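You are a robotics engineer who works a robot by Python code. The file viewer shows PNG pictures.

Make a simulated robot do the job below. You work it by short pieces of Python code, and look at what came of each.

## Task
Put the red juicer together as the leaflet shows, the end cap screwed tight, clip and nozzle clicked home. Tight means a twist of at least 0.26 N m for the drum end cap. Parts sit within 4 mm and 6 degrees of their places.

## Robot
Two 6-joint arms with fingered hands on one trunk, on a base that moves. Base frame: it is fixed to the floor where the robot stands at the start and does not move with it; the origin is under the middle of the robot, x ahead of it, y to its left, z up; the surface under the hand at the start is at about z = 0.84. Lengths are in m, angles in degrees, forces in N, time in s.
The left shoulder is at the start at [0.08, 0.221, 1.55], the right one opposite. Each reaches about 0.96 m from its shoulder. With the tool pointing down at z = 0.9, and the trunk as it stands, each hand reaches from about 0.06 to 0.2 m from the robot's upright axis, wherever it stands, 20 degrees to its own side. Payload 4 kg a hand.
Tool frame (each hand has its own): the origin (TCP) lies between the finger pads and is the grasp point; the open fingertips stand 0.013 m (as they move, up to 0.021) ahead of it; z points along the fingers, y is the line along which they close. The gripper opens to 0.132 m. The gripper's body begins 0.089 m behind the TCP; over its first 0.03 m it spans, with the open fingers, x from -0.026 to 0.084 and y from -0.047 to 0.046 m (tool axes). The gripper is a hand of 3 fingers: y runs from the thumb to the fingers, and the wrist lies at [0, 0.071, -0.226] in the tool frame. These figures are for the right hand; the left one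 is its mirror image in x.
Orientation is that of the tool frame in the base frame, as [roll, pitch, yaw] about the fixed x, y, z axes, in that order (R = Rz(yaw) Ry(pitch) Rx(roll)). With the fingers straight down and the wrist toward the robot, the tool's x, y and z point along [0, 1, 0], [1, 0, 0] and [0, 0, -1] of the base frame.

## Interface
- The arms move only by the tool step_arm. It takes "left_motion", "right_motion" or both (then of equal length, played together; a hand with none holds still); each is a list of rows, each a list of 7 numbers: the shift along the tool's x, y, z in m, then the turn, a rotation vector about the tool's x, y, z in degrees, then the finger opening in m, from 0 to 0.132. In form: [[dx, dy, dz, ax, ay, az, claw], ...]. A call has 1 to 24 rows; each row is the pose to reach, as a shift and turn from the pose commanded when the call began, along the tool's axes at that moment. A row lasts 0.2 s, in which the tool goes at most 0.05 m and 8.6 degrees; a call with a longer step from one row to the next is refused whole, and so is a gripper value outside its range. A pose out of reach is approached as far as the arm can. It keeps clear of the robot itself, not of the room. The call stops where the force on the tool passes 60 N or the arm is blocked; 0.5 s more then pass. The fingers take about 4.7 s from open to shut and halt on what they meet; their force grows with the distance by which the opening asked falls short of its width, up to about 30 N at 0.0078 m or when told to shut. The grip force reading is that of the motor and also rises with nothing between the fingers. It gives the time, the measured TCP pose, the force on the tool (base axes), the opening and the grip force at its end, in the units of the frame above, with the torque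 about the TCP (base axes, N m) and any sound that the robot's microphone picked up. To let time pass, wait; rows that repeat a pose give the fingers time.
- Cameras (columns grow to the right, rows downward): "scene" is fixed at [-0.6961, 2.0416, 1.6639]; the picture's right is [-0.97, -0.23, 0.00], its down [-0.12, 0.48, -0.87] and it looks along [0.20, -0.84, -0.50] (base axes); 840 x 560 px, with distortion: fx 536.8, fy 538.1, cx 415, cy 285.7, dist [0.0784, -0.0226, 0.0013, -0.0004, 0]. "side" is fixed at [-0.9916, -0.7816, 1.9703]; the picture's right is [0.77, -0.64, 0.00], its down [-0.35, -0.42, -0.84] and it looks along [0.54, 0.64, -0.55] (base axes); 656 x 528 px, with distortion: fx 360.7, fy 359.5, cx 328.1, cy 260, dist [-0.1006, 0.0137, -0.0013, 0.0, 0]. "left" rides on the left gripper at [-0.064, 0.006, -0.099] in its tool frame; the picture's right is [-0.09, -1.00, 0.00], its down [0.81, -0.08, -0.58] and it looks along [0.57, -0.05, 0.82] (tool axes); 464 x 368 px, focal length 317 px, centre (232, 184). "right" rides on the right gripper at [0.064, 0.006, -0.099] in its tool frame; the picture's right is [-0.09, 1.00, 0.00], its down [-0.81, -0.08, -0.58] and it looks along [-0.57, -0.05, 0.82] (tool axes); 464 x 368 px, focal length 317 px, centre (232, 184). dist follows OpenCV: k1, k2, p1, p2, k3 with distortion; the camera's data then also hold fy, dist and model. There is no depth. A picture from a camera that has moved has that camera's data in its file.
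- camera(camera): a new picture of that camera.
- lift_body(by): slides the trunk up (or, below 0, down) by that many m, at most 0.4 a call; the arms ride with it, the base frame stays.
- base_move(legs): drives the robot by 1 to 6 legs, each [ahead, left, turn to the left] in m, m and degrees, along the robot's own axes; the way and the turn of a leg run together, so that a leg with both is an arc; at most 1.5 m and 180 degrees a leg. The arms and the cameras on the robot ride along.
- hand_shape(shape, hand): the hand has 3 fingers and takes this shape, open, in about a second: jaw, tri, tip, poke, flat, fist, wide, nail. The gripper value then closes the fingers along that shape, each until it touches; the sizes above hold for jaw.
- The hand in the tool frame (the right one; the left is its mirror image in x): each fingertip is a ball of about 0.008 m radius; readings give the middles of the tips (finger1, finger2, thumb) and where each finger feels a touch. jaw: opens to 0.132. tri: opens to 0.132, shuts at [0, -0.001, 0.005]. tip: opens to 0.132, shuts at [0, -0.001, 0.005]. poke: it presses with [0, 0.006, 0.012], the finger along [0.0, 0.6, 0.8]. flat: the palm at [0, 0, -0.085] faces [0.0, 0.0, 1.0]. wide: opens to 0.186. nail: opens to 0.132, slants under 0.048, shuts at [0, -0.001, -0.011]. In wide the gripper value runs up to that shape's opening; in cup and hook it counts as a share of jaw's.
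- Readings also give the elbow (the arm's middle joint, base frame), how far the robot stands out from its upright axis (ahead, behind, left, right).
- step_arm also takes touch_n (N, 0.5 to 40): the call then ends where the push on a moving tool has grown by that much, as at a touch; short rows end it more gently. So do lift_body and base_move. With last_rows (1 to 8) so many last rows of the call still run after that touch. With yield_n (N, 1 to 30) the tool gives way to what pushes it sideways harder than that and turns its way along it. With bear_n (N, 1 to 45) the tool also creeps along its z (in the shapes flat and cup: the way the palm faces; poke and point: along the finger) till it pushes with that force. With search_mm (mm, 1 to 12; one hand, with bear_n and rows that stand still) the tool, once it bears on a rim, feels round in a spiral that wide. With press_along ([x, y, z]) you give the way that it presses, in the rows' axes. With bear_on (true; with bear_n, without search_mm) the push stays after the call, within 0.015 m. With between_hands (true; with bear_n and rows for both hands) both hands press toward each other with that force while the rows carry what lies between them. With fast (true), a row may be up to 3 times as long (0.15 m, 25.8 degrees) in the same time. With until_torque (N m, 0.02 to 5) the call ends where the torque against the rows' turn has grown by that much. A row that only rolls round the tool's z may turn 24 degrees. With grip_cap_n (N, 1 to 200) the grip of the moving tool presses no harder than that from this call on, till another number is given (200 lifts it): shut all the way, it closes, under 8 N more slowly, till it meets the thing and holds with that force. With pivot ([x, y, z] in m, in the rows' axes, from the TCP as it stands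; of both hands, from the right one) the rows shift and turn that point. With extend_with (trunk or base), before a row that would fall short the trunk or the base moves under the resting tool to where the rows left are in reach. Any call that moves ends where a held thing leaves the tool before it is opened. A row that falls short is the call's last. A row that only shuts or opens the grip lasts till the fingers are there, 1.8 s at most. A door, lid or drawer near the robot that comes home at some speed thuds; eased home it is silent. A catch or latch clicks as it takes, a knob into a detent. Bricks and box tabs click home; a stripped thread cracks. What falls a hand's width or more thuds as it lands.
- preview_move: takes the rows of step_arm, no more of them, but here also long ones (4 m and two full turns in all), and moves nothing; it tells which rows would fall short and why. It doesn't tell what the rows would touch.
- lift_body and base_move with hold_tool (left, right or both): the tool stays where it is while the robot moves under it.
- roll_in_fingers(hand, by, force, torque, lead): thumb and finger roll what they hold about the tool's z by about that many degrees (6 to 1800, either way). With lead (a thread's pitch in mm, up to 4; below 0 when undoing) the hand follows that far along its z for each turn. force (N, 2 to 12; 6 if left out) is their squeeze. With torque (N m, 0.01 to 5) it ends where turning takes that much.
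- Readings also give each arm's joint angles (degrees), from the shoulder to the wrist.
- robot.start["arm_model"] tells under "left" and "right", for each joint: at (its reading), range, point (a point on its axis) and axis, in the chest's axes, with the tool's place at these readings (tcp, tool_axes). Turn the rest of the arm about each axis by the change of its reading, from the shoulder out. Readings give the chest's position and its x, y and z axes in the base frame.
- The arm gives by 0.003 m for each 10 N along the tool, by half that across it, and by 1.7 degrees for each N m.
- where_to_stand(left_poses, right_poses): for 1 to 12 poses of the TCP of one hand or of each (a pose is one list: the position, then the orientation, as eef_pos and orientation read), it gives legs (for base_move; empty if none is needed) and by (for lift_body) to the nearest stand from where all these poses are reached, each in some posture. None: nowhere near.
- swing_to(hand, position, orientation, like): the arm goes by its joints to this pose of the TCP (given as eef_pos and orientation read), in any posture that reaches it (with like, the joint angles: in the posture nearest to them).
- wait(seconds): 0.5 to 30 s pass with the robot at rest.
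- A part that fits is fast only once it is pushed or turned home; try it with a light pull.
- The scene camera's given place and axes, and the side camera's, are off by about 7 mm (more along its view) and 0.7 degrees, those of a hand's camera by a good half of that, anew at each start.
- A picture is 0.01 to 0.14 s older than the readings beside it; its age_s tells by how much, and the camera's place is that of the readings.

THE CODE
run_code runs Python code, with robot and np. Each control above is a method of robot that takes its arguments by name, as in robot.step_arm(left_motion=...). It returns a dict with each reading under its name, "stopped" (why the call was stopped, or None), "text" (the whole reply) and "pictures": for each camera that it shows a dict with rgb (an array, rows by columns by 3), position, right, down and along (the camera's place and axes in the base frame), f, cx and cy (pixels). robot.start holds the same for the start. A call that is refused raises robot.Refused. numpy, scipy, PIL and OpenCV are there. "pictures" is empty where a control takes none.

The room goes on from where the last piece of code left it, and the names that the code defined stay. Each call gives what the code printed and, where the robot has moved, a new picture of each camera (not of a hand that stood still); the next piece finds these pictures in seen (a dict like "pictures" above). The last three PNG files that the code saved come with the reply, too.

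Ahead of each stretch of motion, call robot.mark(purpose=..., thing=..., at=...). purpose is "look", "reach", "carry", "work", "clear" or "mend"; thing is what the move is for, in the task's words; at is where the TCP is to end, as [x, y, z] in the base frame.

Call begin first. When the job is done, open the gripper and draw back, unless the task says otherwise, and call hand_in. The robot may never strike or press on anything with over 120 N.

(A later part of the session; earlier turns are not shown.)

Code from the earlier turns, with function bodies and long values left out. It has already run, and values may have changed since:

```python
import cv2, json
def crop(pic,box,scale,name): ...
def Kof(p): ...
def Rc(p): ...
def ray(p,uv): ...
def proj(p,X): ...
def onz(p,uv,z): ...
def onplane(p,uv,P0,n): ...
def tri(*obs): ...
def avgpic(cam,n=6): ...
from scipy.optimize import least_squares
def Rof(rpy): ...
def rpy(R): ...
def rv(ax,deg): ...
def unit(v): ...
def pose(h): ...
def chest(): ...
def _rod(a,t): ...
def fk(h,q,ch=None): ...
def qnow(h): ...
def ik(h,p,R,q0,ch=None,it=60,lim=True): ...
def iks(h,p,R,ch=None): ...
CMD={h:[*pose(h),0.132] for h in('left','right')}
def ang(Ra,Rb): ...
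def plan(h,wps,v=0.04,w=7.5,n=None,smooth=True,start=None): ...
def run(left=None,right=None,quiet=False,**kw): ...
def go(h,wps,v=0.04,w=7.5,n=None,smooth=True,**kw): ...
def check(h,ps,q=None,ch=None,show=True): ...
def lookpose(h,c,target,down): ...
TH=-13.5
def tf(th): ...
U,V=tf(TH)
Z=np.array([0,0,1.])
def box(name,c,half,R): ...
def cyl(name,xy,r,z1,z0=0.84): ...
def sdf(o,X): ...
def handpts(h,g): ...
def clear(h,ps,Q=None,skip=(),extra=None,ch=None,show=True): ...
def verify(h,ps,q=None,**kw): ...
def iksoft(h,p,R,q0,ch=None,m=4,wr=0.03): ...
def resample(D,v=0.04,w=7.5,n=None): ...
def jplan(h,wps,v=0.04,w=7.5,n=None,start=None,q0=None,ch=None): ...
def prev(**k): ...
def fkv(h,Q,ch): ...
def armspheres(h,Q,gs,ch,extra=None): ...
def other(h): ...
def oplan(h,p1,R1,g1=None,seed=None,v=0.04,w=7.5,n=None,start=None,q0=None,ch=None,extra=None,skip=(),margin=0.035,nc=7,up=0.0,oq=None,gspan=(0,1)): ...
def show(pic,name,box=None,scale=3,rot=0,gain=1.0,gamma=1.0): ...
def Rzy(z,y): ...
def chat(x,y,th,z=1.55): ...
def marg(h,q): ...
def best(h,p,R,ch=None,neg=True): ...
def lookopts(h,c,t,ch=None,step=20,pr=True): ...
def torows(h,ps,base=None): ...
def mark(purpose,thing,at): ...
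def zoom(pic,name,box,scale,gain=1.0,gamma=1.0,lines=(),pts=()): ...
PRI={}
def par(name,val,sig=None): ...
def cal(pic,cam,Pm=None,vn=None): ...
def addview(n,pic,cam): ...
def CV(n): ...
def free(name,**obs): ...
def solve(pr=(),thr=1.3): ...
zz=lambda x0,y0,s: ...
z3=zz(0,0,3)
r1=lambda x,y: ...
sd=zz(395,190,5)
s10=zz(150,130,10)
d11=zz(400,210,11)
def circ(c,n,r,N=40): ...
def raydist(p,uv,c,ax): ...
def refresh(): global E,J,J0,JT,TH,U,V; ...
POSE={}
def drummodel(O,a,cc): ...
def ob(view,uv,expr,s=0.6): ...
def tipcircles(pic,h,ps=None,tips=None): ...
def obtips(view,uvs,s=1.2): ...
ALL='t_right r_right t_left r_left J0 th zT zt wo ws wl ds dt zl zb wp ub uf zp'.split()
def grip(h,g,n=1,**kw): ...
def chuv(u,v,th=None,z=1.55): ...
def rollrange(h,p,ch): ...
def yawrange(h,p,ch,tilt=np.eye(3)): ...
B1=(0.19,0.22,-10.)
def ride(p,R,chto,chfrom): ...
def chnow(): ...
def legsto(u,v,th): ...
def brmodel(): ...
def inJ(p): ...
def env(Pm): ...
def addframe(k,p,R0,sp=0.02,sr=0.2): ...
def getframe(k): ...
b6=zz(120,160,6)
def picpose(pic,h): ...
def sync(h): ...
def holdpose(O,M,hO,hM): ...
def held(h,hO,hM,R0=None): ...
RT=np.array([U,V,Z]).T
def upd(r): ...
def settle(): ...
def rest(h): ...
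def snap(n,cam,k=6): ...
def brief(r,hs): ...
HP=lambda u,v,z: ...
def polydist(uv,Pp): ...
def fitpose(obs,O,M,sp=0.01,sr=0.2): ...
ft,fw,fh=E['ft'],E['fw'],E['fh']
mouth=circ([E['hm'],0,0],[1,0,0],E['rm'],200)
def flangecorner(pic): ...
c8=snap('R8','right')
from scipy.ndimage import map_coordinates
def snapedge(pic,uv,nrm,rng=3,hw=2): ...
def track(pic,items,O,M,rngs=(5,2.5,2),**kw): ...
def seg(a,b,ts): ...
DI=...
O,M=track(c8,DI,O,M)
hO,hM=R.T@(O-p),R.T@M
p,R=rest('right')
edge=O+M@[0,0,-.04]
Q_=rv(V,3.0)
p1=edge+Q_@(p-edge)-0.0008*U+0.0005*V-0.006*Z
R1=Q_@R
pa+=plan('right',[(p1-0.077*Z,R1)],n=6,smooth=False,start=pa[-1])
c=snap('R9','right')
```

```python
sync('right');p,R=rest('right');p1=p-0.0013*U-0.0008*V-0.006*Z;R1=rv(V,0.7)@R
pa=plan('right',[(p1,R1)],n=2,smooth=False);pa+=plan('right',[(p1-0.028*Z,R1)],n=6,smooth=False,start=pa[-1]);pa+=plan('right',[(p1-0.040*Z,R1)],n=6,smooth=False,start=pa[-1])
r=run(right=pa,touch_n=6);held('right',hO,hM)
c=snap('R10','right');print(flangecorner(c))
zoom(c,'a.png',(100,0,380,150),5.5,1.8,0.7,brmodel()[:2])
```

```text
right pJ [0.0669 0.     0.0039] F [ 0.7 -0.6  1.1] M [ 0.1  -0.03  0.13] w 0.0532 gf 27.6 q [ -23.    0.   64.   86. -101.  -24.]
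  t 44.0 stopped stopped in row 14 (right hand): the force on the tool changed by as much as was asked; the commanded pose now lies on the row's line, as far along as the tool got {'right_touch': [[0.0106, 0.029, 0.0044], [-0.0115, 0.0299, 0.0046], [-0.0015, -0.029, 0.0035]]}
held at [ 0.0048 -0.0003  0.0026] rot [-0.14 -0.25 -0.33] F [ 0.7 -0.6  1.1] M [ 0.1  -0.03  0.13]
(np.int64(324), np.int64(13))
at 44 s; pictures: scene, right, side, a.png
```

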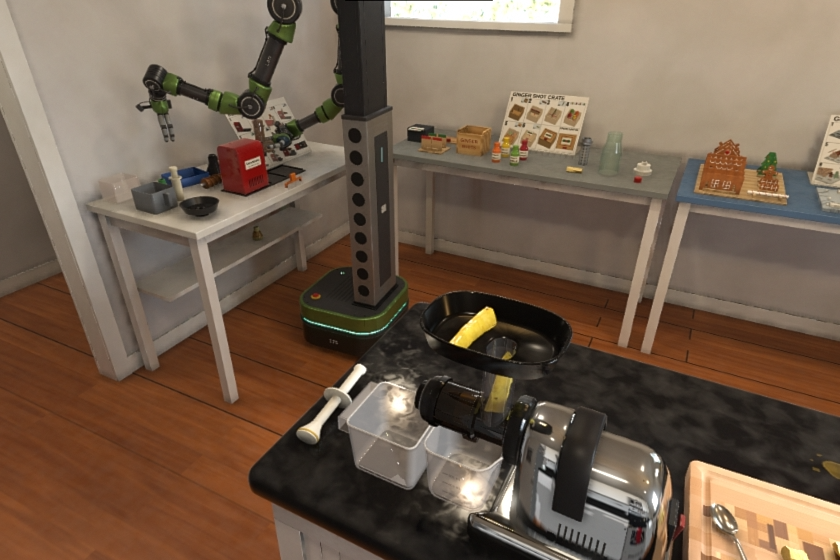

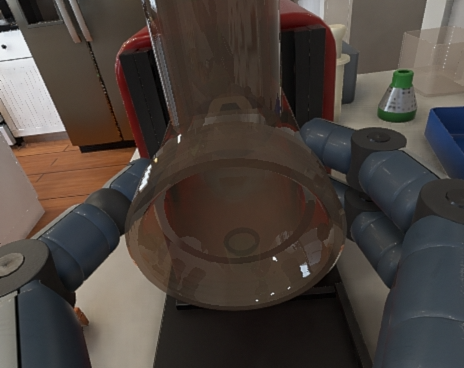

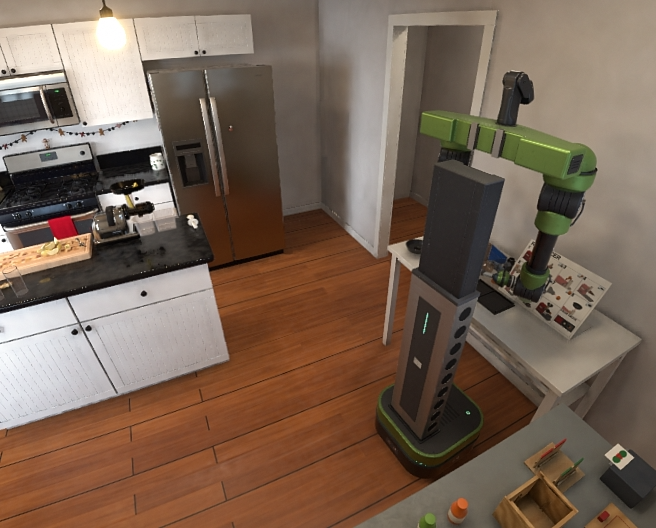

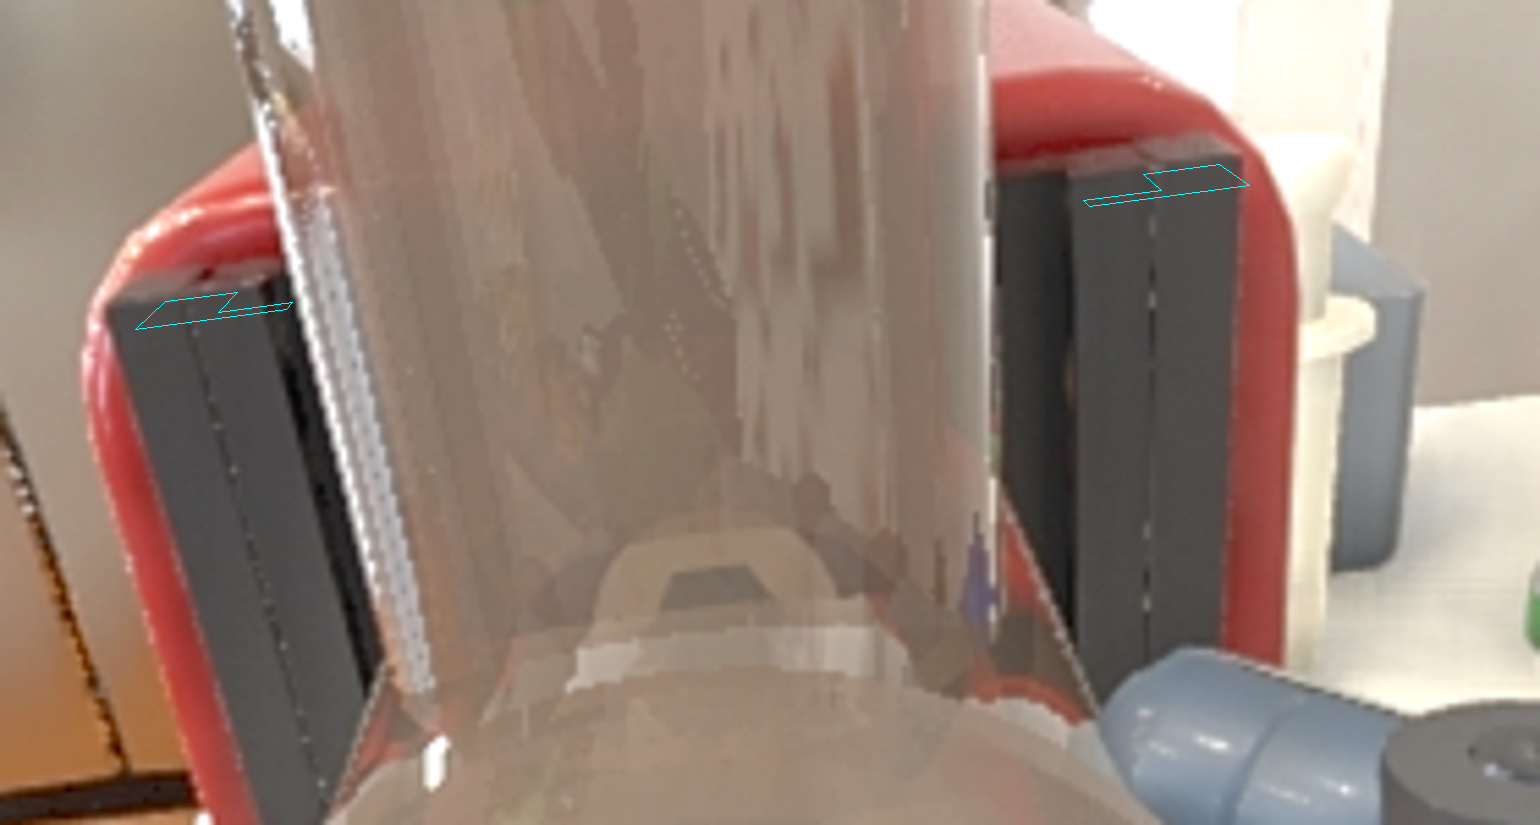

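```python
z55=zz(100,0,5.5);z4=zz(100,0,4)
for uv,e in [((107,304),'J(dt,-wo,zt)'),((1243,155),'J(dt,wo,zt)'),((1213,132),'J(0,wo,zt)'),((262,820),'J(dt,-wo,?)'),((1223,640),'J(dt,wo,?)'),((1153,300),'J(dt,ws,?)'),((234,470),'J(dt,-ws,?)'),((1074,177),'J(dt,wl,zt)'),((1078,600),'J(dt,wl,?)')]: ob('R10',z55(*uv),e,0.4)
for uv,e in [((169,517),'J(dt,-wo,zt)'),((889,438),'J(dt,wo,zt)'),((868,402),'J(0,wo,zt)'),((198,630),'J(dt,-wo,?)'),((938,207),'pus'),((312,1270),'JT(?,-wp,zp)')]: ob('R9',z4(*uv),e,0.6)
for n in('R1','R2','L2','R3','L5'): PRI['e_'+n]=(np.zeros(6),np.array([.001]*3+[np.radians(.15)]*3))
J0old=J0.copy()
solve(ALL+'fw fh ft rm hm'.split(),2);refresh();RT=np.array([U,V,Z]).T;print(TH,inJ(J0old))
mark('clear','drum',J(.125,0,0.005))
r=upd(robot.hand_shape(shape='tip',hand='right'));brief(r,['right']);print(r['right_fingertips']);CMD['right'][2]=0.132
c=snap('R11','right')
zoom(c,'a.png',(0,0,464,368),3,1.6,0.7,brmodel()[:2]+[circ(J(.1,0,0),U,E['rm'])])
zoom(CV('R7'),'b.png',(70,300,160,368),6,1.3)
```

```text
rms 0.47 [('R0', 'JT(s6,wp,zp)', array([-2.3, -0.1])), ('R1', 'JT(s7,wp,zp)', array([ 0.1, -2.5])), ('L5', 'np.array([0.78206, 0.13026, 1.07505])', array([-1.4, -2.9])), ('L5', 'np.array([0.83508, 0.06009, 1.07667])', array([1.6, 1.5]))]
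t_right [ 0.0011 -0.0005 -0.0044] +- [0.0007 0.0007 0.0007]
r_right [ 0.0073  0.0016 -0.0014] +- [0.0022 0.0017 0.0015]
t_left [ 0.0008 -0.0003 -0.0062] +- [0.0009 0.001  0.0011]
r_left [-0.0009  0.0023 -0.0056] +- [0.0025 0.0024 0.0029]
J0 [ 0.5375 -0.0948  0.9939] +- [0.0005 0.0009 0.0011]
th [-0.2493] +- [0.002]
zT [0.8422] +- [0.0008]
zt [0.039] +- [0.0008]
wo [0.0484] +- [0.0003]
ws [0.0413] +- [0.0003]
wl [0.0345] +- [0.0002]
ds [0.008] +- [0.0005]
dt [0.0108] +- [0.0004]
zl [-0.0417] +- [0.001]
zb [-0.05] +- [0.0011]
wp [0.0712] +- [0.0003]
ub [-0.1548] +- [0.001]
uf [0.2499] +- [0.0012]
zp [0.005] +- [0.001]
fw [0.0399] +- [0.0002]
fh [0.0396] +- [0.0002]
ft [0.0053] +- [0.0004]
rm [0.0321] +- [0.0002]
hm [0.0992] +- [0.0006]
-14.285041117812462 [-0.0015  0.     -0.0015]
right pJ [ 0.0643 -0.0004  0.0013] F [-0.6 -0.4  0.1] M [0.02 0.06 0.02] w 0.1299 gf 0.1 q [ -23.    0.   64.   86. -101.  -24.]
  t 44.9 stopped None {}
[[0.0119, 0.0714, 0.0062], [-0.0115, 0.0722, 0.0059], [0.0002, -0.0713, 0.0052]]
at 45 s; pictures: scene, right, side, a.png, b.png
```

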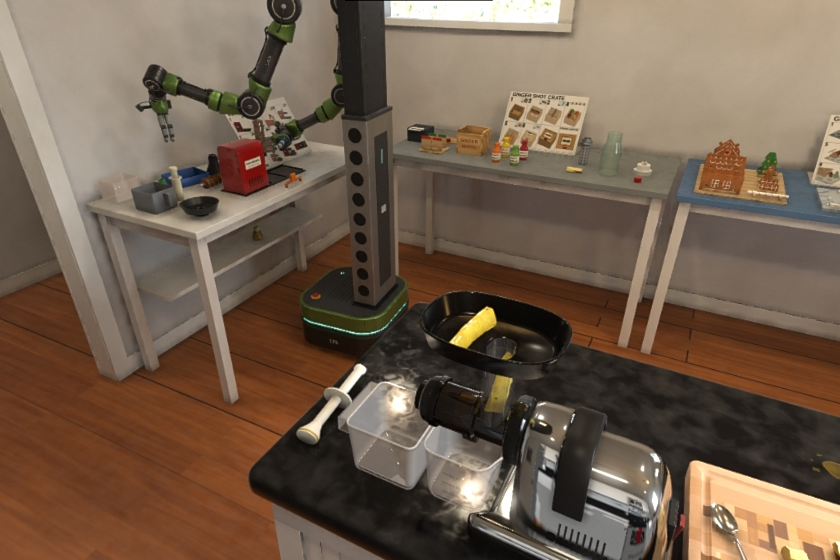

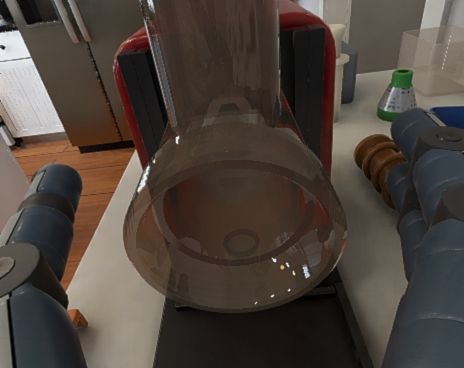

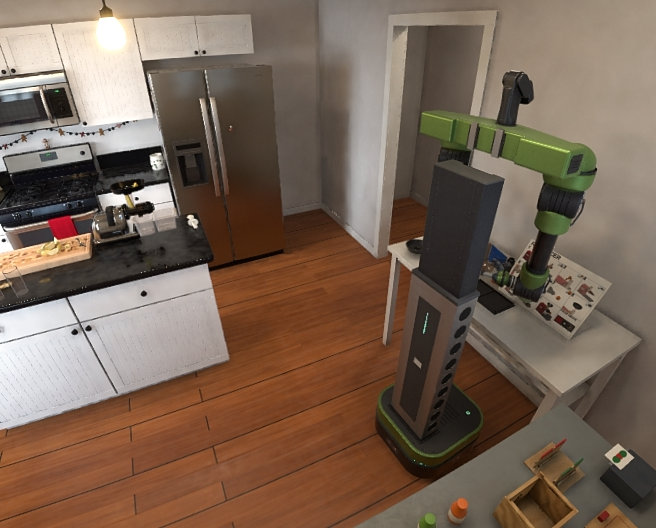

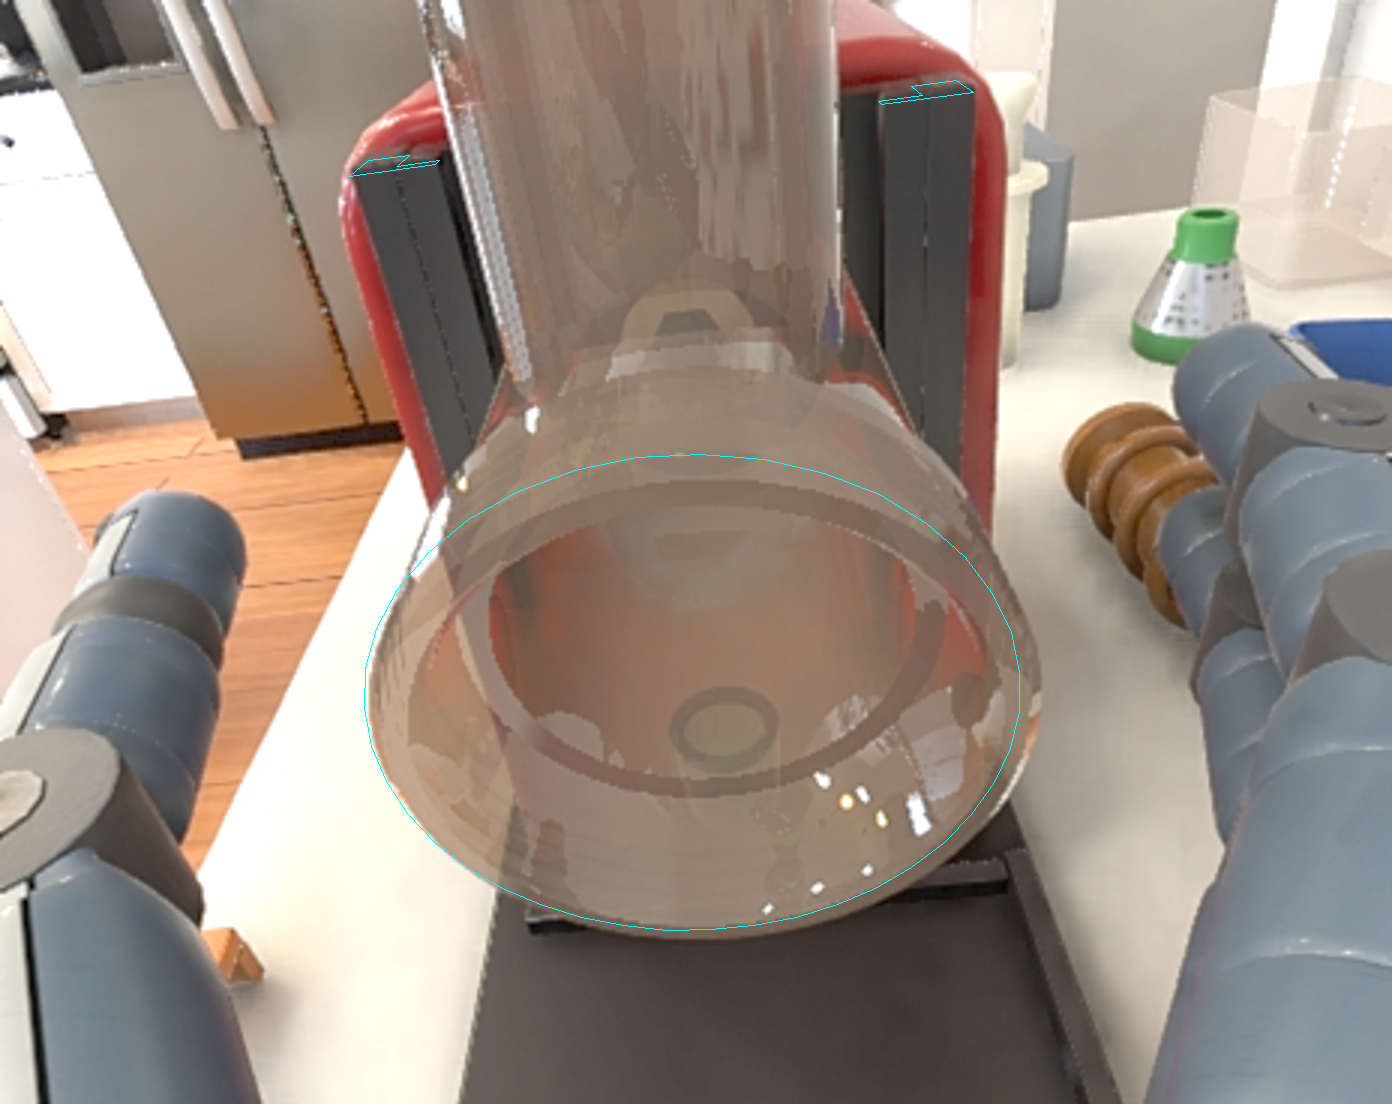

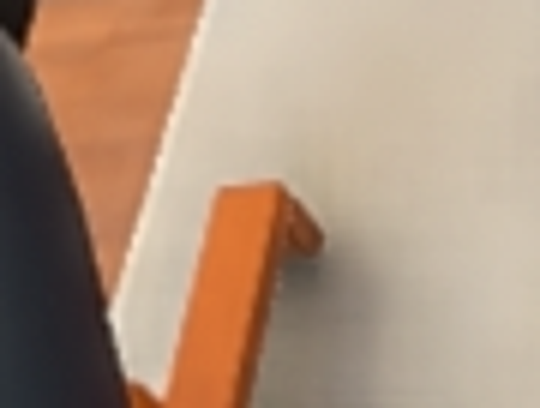

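```python
def fitcirc(obs,c0,n,r,fixr=True,fixn=None):
    "circle centre (and radius) from outline points; fixn: keep the centre's place along n"
    def res(x):
        C=circ(x[:3],n,r if fixr else x[3],200)
        return np.r_[np.concatenate([polydist(np.array(uv),proj(p,C)) for p,uv in obs]),(x[3]-r)*1e-3,((x[:3]-c0)@n*1e4 if fixn else 0)]
    s=least_squares(res,np.r_[c0,r],x_scale=.01);return s.x[:3],s.x[3],np.abs(s.fun).max().round(1)
c=CV('R11');mo=fitcirc([(c,z3(*uv)) for uv in[(370,700),(400,800),(495,893),(700,939),(900,886),(1010,795),(1042,680),(700,478),(560,503),(850,497)]],J(.1,0,0),U,E['rm']);print('mouth',inJ(mo[0]),mo[1:])
print('inner',fitcirc([(c,z3(*uv)) for uv in[(700,506),(560,531),(860,533),(407,700),(960,600)]],mo[0],U,.029,False,True)[1:])
z6=zz(70,300,6)
A=tri((CV('R7'),z6(278,182)),(CV('R11'),z3(234,928)),(CV('R5'),b6(76,1213)),(CV('S'),s10(1346,530)));print(inJ(A[0]),A[1],A[0][2]-E['zT'])
B=tri((CV('S'),s10(1508,472)),(CV('D'),d11(738,995)));print(inJ(B[0]),B[1])
T=tri((CV('S'),s10(1427,432)),(CV('D'),sd(322,502)));print(inJ(T[0]),T[1],T[0][2]-E['zT'])
for uv in[(220,187),(165,400),(238,400)]: print(inJ(onz(CV('R7'),z6(*uv),A[0][2])))
zT=E['zT']
box('motor',J(-0.074,0,-0.052),[0.074,0.061,0.10],RT);box('bracket',J(0.005,0,-0.005),[0.006,0.048,0.045],RT)
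box('drum',J(0.05,0,0),[.05,.031,.031],RT);cyl('chute',J(.049,0,0),.021,J0[2]+.114,J0[2])
ppre=T[0]+[0,0,0.05];Rg=Rzy(-Z,U);print(best('right',ppre,Rg))
sync('right');p,R=rest('right')
pa=[(p+d*U,R,.132) for d in(.012,.036)];Q=verify('right',pa)
pb=oplan('right',ppre,Rg,0.046,seed=best('right',ppre,Rg),start=pa[-1],q0=Q[-1],margin=.035,v=.035,w=7)
for p,R,g in pb[::3]: print(inJ(p),rpy(R).round(0))
```

```text
mouth [ 0.101   0.0011 -0.0013] (np.float64(0.032082605334392084), np.float64(3.0))
inner (np.float64(0.029471527703128914), np.float64(0.6))
[ 0.0207 -0.1344 -0.1329] [0.0001 0.0006 0.0001 0.0007] 0.018810798816739638
[ 0.1263 -0.1392 -0.1328] [0.0039 0.0039]
[ 0.072  -0.1443 -0.1015] [0.0006 0.0006] 0.0501375633296689
[ 0.0208 -0.1438 -0.1329]
[ 0.0521 -0.1431 -0.1329]
[ 0.0528 -0.1319 -0.1329]
[-70. -10. 106.  12. -57. 161.]
rows 2 maxerr 0.0000 at 1 qmin [ -21.   -2.   65.   83. -106.  -25.] qmax [ -17.   -0.   66.   85. -103.  -25.] end [ -17.   -2.   66.   83. -106.  -25.] maxstep 4.0
clear {'leaflet': (0.043, 0, 'wrist'), 'drum': (0.027, 0, 'fing'), 'chute': (0.048, 0, 'fing')}
rows 19 maxerr 0.0001 at 11 qmin [ -70.  -24.   68.   12. -105.  -22.] qmax [-16.  -3. 111.  83. -50. 161.] end [-70. -10. 106.  12. -57. 161.] maxstep 14.0
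clear {'clip': (0.033, 18, 'fing'), 'drum': (0.031, 1, 'fing'), 'chute': (0.042, 18, 'body')}
[ 0.1035 -0.     -0.0029] [-126.  -86.   19.]
[ 0.1208 -0.0081 -0.0313] [-149.  -70.   32.]
[ 0.1236 -0.0347 -0.0469] [-155.  -52.   28.]
[ 0.1123 -0.0747 -0.0407] [-158.  -34.   19.]
[ 0.098  -0.1029 -0.0391] [-164.  -19.   10.]
[ 0.084  -0.1273 -0.0431] [-172.   -7.   -3.]
[ 0.072  -0.1443 -0.0515] [180.   0. -14.]
at 45 s; pictures: none, as the robot has not moved
```

```python
ppre=J(.074,-.1375,-.062);Rg=Rzy(-Z,rv(Z,2)@U)
pb=oplan('right',ppre,Rg,0.046,seed=best('right',ppre,Rg),start=pa[-1],q0=Q[-1],margin=.035,v=.035,w=6.5,gspan=(0.1,1))
mark('reach','clip',ppre)
r=run(right=pa+pb);print(r['right_fingertips'])
c=snap('R12','right')
zoom(c,'a.png',(60,0,400,260),4.5,1.3,0.9)
```

```text
rows 20 maxerr 0.0001 at 13 qmin [ -68.  -23.   68.   15. -105.  -22.] qmax [-16.  -3. 112.  83. -52. 156.] end [-68. -10. 104.  15. -56. 156.] maxstep 14.0
clear {'leaflet': (0.049, 0, 'wrist'), 'clip': (0.023, 19, 'fing'), 'drum': (0.023, 19, 'body'), 'chute': (0.036, 19, 'body')}
right pJ [ 0.0738 -0.1394 -0.0635] F [ 0.5 -0.3  0.2] M [-0.02  0.03 -0.01] w 0.0467 gf 0.0 q [-69. -10. 104.  14. -56. 157.]
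  t 50.0 stopped None {}
[[0.0121, 0.0306, 0.0056], [-0.0119, 0.0312, 0.0055], [-0.0006, -0.0322, 0.0038]]
at 50 s; pictures: scene, right, side, a.png
```

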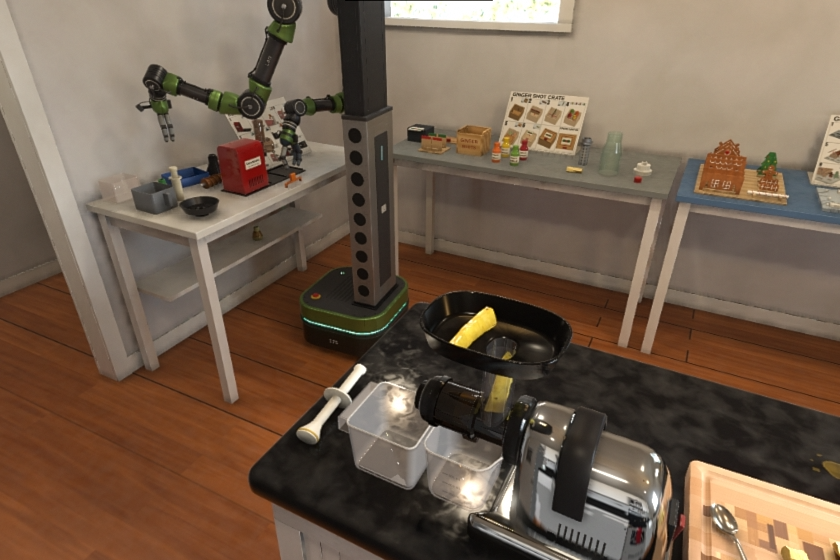

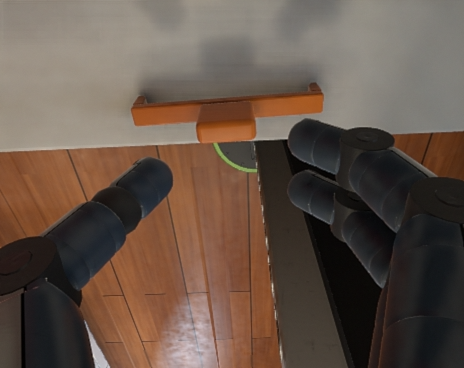

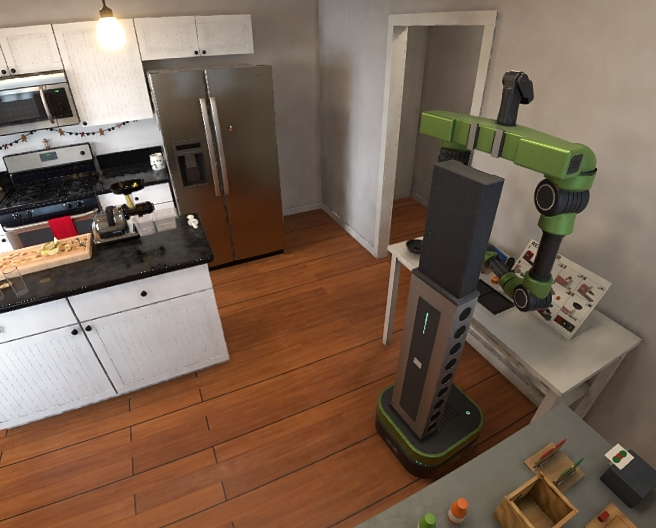

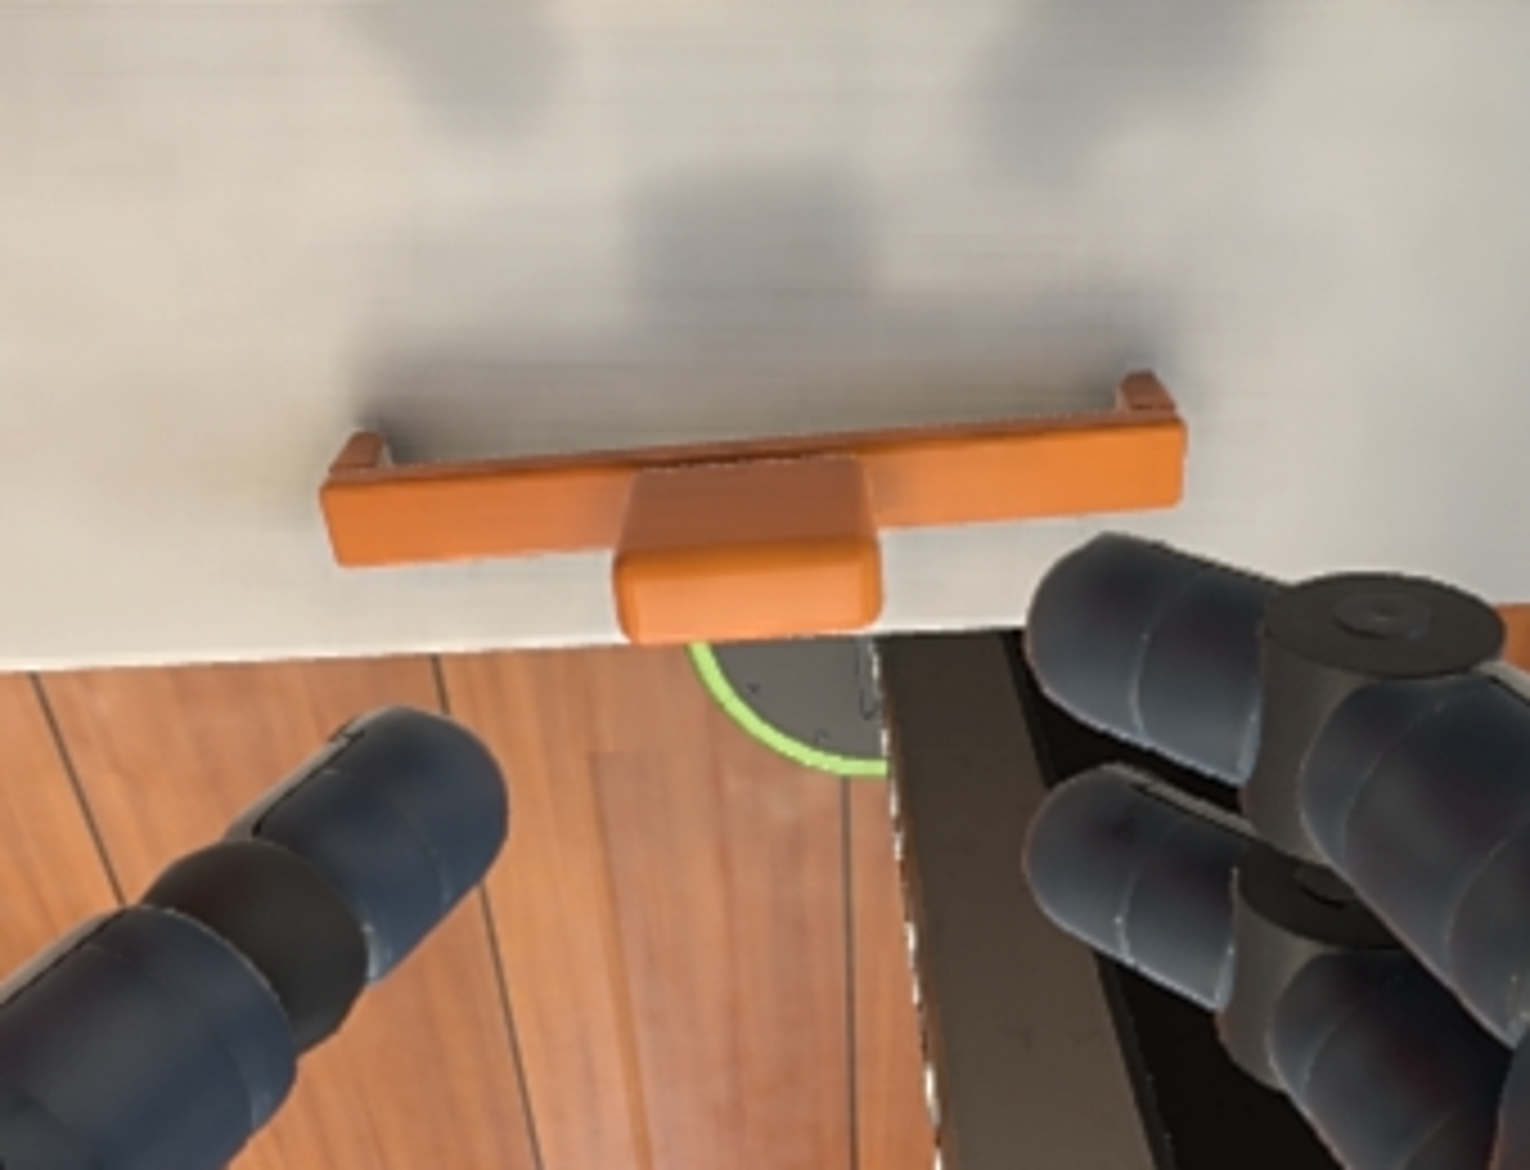

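```python
z45=zz(60,0,4.5);zc=A[0][2]
for k,uv,h_ in [('barFL',(320,483),zc),('barNL',(338,568),zc),('barFR',(1187,419),zc),('barNR',(1183,503),zc),('legL',(355,432),zT),('legLi',(382,431),zT),('legRi',(1122,373),zT),('legR',(1152,370),zT),('tabbaseL',(632,470),zc),('tabbaseR',(863,455),zc),('edge',(10,672),zT),('edge',(1000,628),zT)]: print(k,inJ(onz(c,z45(*uv),h_)))
for h_ in(.042,.046,.05): print(h_,[inJ(onz(c,z45(*uv),zT+h_-.002))[:2] for uv in[(613,555),(880,535),(624,645),(884,628)]])
```

```text
barFL [ 0.0189 -0.1365 -0.1329]
barNL [ 0.0186 -0.1481 -0.1329]
barFR [ 0.1268 -0.134  -0.1329]
barNR [ 0.1275 -0.1449 -0.1329]
legL [ 0.0188 -0.1365 -0.1517]
legLi [ 0.0225 -0.1366 -0.1517]
legRi [ 0.1226 -0.1339 -0.1517]
legR [ 0.1266 -0.1337 -0.1517]
tabbaseL [ 0.0583 -0.1369 -0.1329]
tabbaseR [ 0.0871 -0.1365 -0.1329]
edge [-0.0415 -0.1704 -0.1517]
edge [ 0.1078 -0.1709 -0.1517]
0.042 [array([ 0.0576, -0.1389]), array([ 0.0879, -0.1381]), array([ 0.0576, -0.1504]), array([ 0.0883, -0.1497])]
0.046 [array([ 0.0582, -0.1372]), array([ 0.0877, -0.1364]), array([ 0.0582, -0.1483]), array([ 0.088 , -0.1477])]
0.05 [array([ 0.0588, -0.1355]), array([ 0.0875, -0.1347]), array([ 0.0587, -0.1463]), array([ 0.0878, -0.1457])]
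at 50 s; pictures: none, as the robot has not moved
```

```python
def rawq(h,p,R,seed,ch=None): q,e=ik(h,np.array(p),R,seed,ch,lim=False);return q.round(0) if e<1e-3 else None
for nm,ch in [('now',None),('up',chuv(*B1,1.587))]:
  for lean,til in[(0,0),(10,0),(20,0),(0,10),(10,10),(0,20)]:
    R=rv(U,til)@rv(V,lean)@Rzy(-Z,V)
    print(nm,lean,til,RT.T@R[:,2],rawq('right',J(.006,0,.09),R,[-50,10,80,40,-110,60],ch),rawq('right',J(.006,0,.064),R,[-50,10,80,40,-110,60],ch))
print(best('right',J(.006,0,.09),Rzy(-Z,-V)))
for yw in range(-180,180,30): print(yw,best('right',J(.073,-.141,-.11),Rof([180,0,TH+yw])),best('left',J(.073,-.141,-.11),Rof([180,0,TH+yw])),best('left',J(.006,0,.085),Rof([180,0,TH+yw])))
```

```text
now 0 0 [ 0.  0. -1.] [ -51.   26.   84.   42. -127.   76.] [ -51.   25.   81.   40. -124.   73.]
now 10 0 [-0.1736  0.     -0.9848] [ -48.   21.   91.   45. -123.   71.] [ -48.   20.   88.   43. -120.   68.]
now 20 0 [-0.342  -0.     -0.9397] [ -46.   16.   96.   49. -118.   65.] [ -46.   15.   93.   47. -115.   61.]
now 0 10 [ 0.      0.1736 -0.9848] [ -55.   23.   90.   32. -125.   75.] [ -55.   22.   87.   30. -122.   73.]
now 10 10 [-0.1736  0.171  -0.9698] [ -52.   18.   97.   35. -121.   69.] [ -52.   17.   94.   34. -117.   67.]
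now 0 20 [-0.      0.342  -0.9397] [ -59.   20.   95.   21. -122.   74.] [ -59.   19.   92.   21. -119.   72.]
up 0 0 [ 0.  0. -1.] [ -51.   24.   80.   39. -123.   72.] [ -51.   24.   76.   38. -119.   69.]
up 10 0 [-0.1736  0.     -0.9848] [ -49.   19.   87.   43. -119.   67.] [ -49.   19.   83.   41. -116.   64.]
up 20 0 [-0.342  -0.     -0.9397] [ -46.   14.   92.   47. -114.   60.] [ -46.   14.   89.   45. -111.   57.]
up 0 10 [ 0.      0.1736 -0.9848] [ -55.   21.   86.   30. -120.   72.] [ -55.   21.   83.   29. -117.   70.]
up 10 10 [-0.1736  0.171  -0.9698] [ -53.   16.   93.   33. -116.   66.] [ -53.   15.   90.   32. -112.   63.]
up 0 20 [-0.      0.342  -0.9397] [ -59.   18.   91.   20. -117.   72.] [ -59.   17.   88.   20. -113.   70.]
[ -65.   16.   99.  -37.  -97. -121.]
-180 None [ -3. -38. 113.  41. -80.  80.] None
-150 [ -78.   10.   74.  -25. -115.  -41.] [ -9. -43. 115.  40. -55. 106.] [  10.  -19.  136.   39. -101.  119.]
-120 [ -81.    5.   79.  -36. -102.  -66.] None [  5. -24. 139.  24. -83. 145.]
-90 [-83.  -0.  86. -40. -85. -89.] [ -56.  -43.  115.  -39.  -52. -109.] None
-60 [ -81.   -6.   92.  -35.  -65. -115.] [-63. -38. 114. -41. -78. -82.] [ -15.  -24.  139.  -25.  -84. -144.]
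-30 [ -76.   -9.   95.  -17.  -49. -153.] [-60. -33. 111. -36. -97. -63.] [ -20.  -18.  136.  -39. -102. -119.]
0 [-69.  -9.  95.  14. -48. 157.] [ -53.  -28.  109.  -27. -111.  -45.] None
30 [-64.  -6.  92.  35. -63. 118.] None None
60 [-61.  -1.  87.  40. -83.  92.] None None
90 [ -62.    5.   80.   37. -100.   68.] None None
120 [ -65.    9.   74.   27. -114.   44.] [ -15.  -28.  109.   26. -111.   43.] None
150 None [ -7. -32. 111.  35. -98.  62.] None
at 50 s; pictures: none, as the robot has not moved
```

```python
cu=rv(Z,1.5)@U;Rg=Rzy(-Z,cu);pg=J(.073,-.1412,0)-0.0012*cu;pg[2]=zT+0.040
sync('right');mark('reach','clip',pg)
r=go('right',[(pg,Rg,0.042)],v=0.015);p,R=rest('right');print(RT.T@(p-pg))
e=RT.T@(p-pg)
c=snap('R13','right')
def clipmodel(O,M):
    "frame: x along the bar, y across, z up; origin between the legs' tips"
    T=lambda L:O+np.array(L)@M.T
    return [T([[a*.054,b*.0056,.019] for a,b in[(1,1),(1,-1),(-1,-1),(-1,1),(1,1)]]),T([[a*.015,b*.0056,.0465] for a,b in[(1,1),(1,-1),(-1,-1),(-1,1),(1,1)]])]+[T([[s*.054,.0056,.019],[s*.054,.0056,0],[s*.05,.0056,0],[s*.049,.0056,.013]]) for s in(1,-1)]
Oc=J(.073,-.1412,0);Oc[2]=zT;Mc=np.array([cu,np.cross(Z,cu),Z]).T
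zoom(c,'a.png',(80,70,380,260),5,1.3,0.9,clipmodel(Oc,Mc)+tipcircles(c,'right'))
```

```text
right pJ [ 0.0704 -0.1389 -0.1135] F [ 0.   0.2 -1.1] M [ 0.04 -0.02 -0.01] w 0.0428 gf 0.0 q [-69.  -9.  94.  16. -47. 155.]
  t 51.6 stopped None {}
[ 0.0014  0.002  -0.0025]
at 52 s; pictures: scene, right, side, a.png
```

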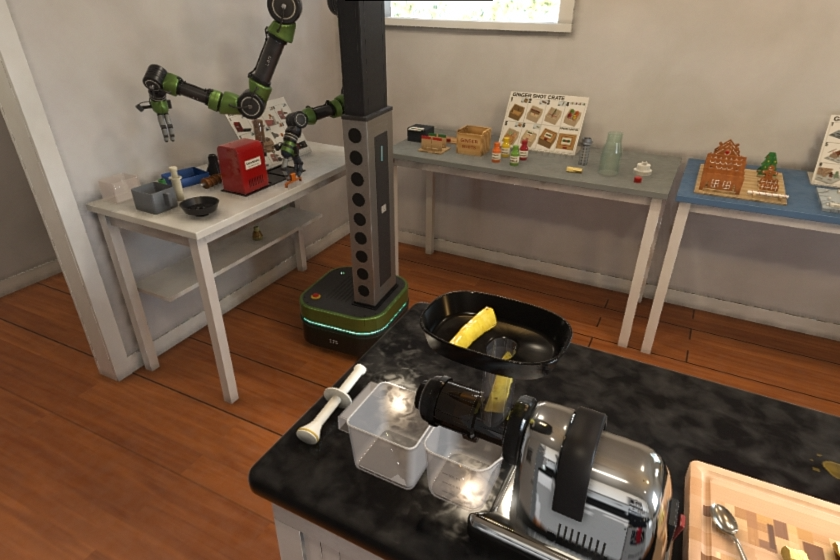

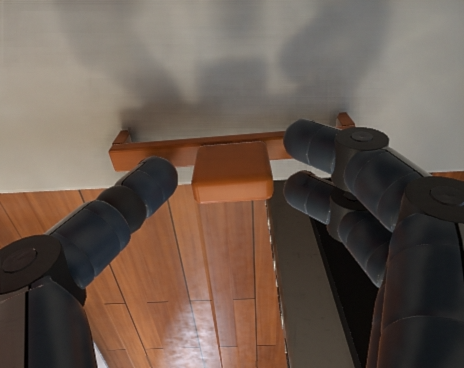

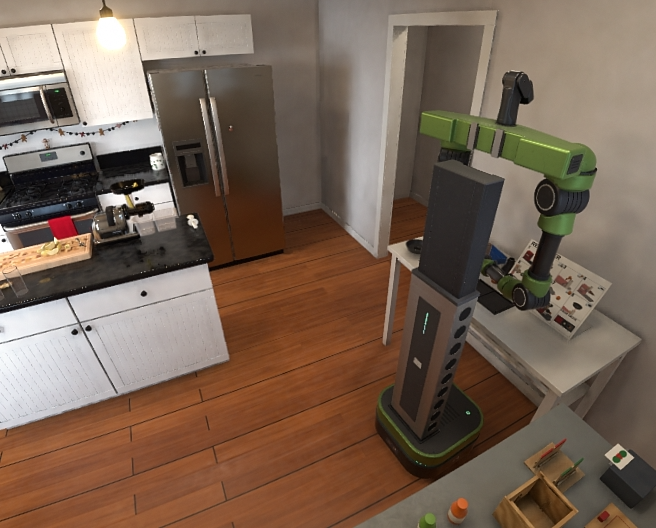

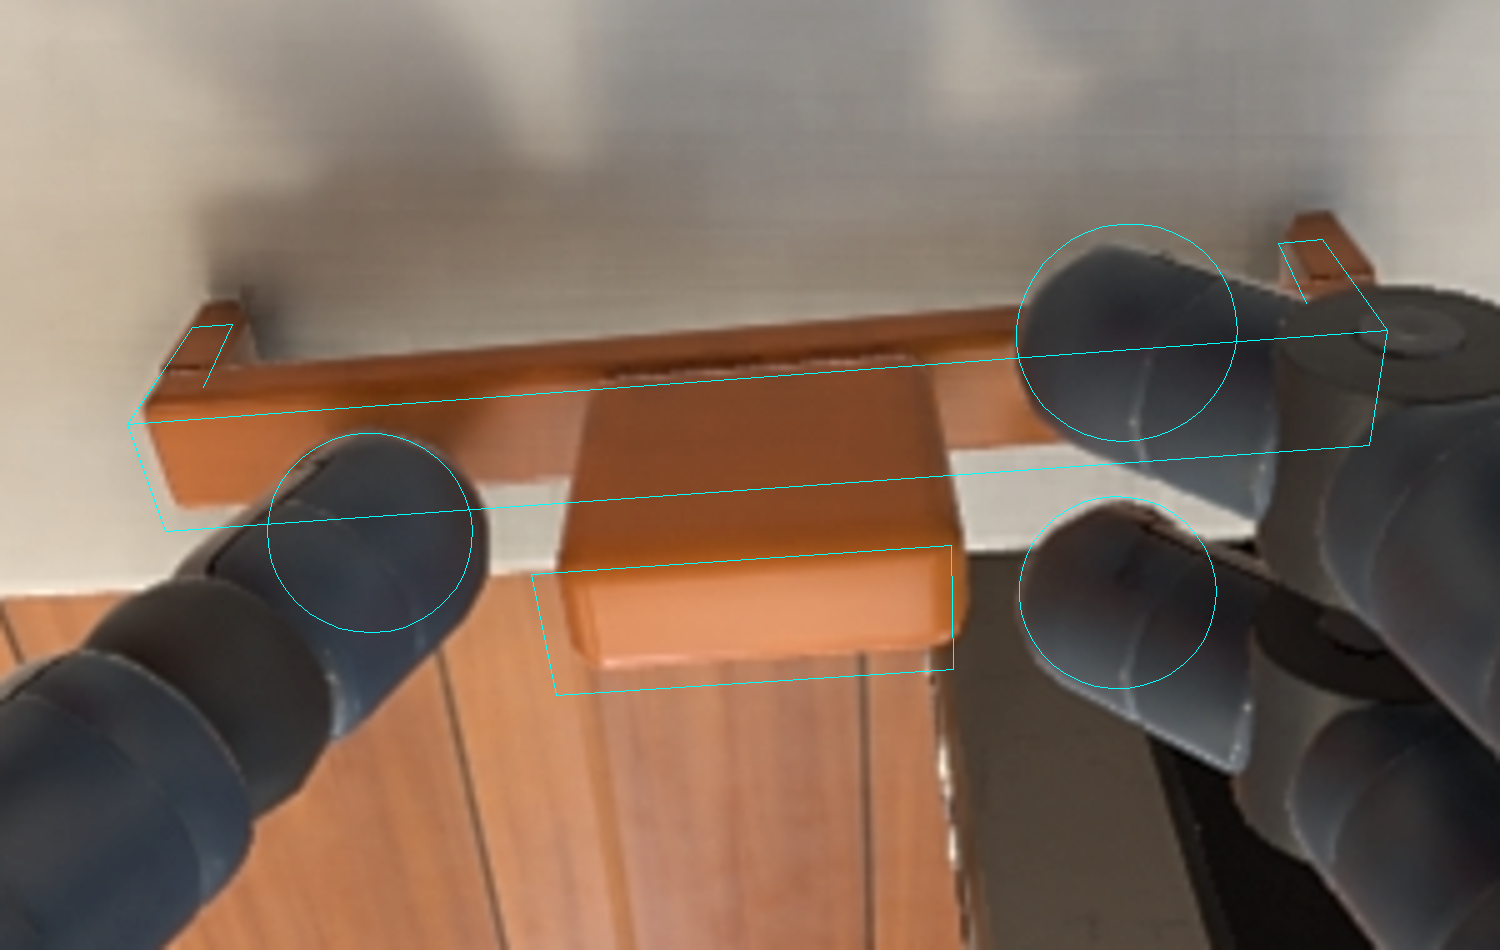

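```python
z5=zz(80,70,5)
bar=lambda y,z:[[-.06,y,z],[.06,y,z]]
obs=[(c,z5(143,407),[-.054,.0056,.019]),(c,z5(177,509),[-.054,-.0056,.019]),(c,z5(1000,447),bar(-.0056,.019)),(c,z5(207,301),[-.054,.0056,0]),(c,z5(1333,211),[.054,.0056,0]),(c,z5(243,299),[-.050,.0056,0]),(c,z5(1293,214),[.05,.0056,0])]
O,M=fitpose(obs,Oc,Mc,sr=0.003);p,R=POSE['R13'];print(inJ(O),'in tool',R.T@(O+M@[0,0,.035]-p))
for uv in[(590,669),(940,643),(557,570),(967,545)]: print(M.T@(onplane(c,z5(*uv),O+M@[0,-.0056 if uv[1]>600 else .0056,0],M[:,1])-O))
print(M.T@(onplane(c,z5(600,337),O+M@[0,.0056,0],M[:,1])-O))
```

```text
fit res [1.5 0.5 0.2 1.  0.5 0.7 0.4]
[ 0.0743 -0.1393 -0.1529] in tool [-0.0001  0.0011  0.0037]
[-0.0137 -0.0056  0.047 ]
[ 0.0126 -0.0056  0.0468]
[-0.014   0.0056  0.05  ]
[0.0144 0.0056 0.0505]
[-0.0141  0.0056  0.0139]
at 52 s; pictures: none, as the robot has not moved
```

```python
r=grip('right',0.016,2,grip_cap_n=12)
c=snap('R14','right');p2,R2=POSE['R14'];hO,hM=R.T@(O-p),R.T@M
zoom(c,'a.png',(80,70,380,260),5,1.3,0.9,clipmodel(p2+R2@hO,R2@hM)+tipcircles(c,'right'))
```

```text
right pJ [ 0.0704 -0.139  -0.1132] F [0.1 0.1 0.3] M [-0.04 -0.01  0.04] w 0.0256 gf 8.6 q [-69.  -9.  94.  16. -47. 155.]
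  t 52.8 stopped None {'right_touch': [[0.0047, 0.0166, 0.0033], [-0.0068, 0.0185, 0.0043], [0.0, -0.0105, 0.0033]]}
[[0.0117, 0.0159, 0.004], [-0.0118, 0.0212, 0.004], [0.0006, -0.0185, 0.0031]]
at 53 s; pictures: scene, right, side, a.png
```

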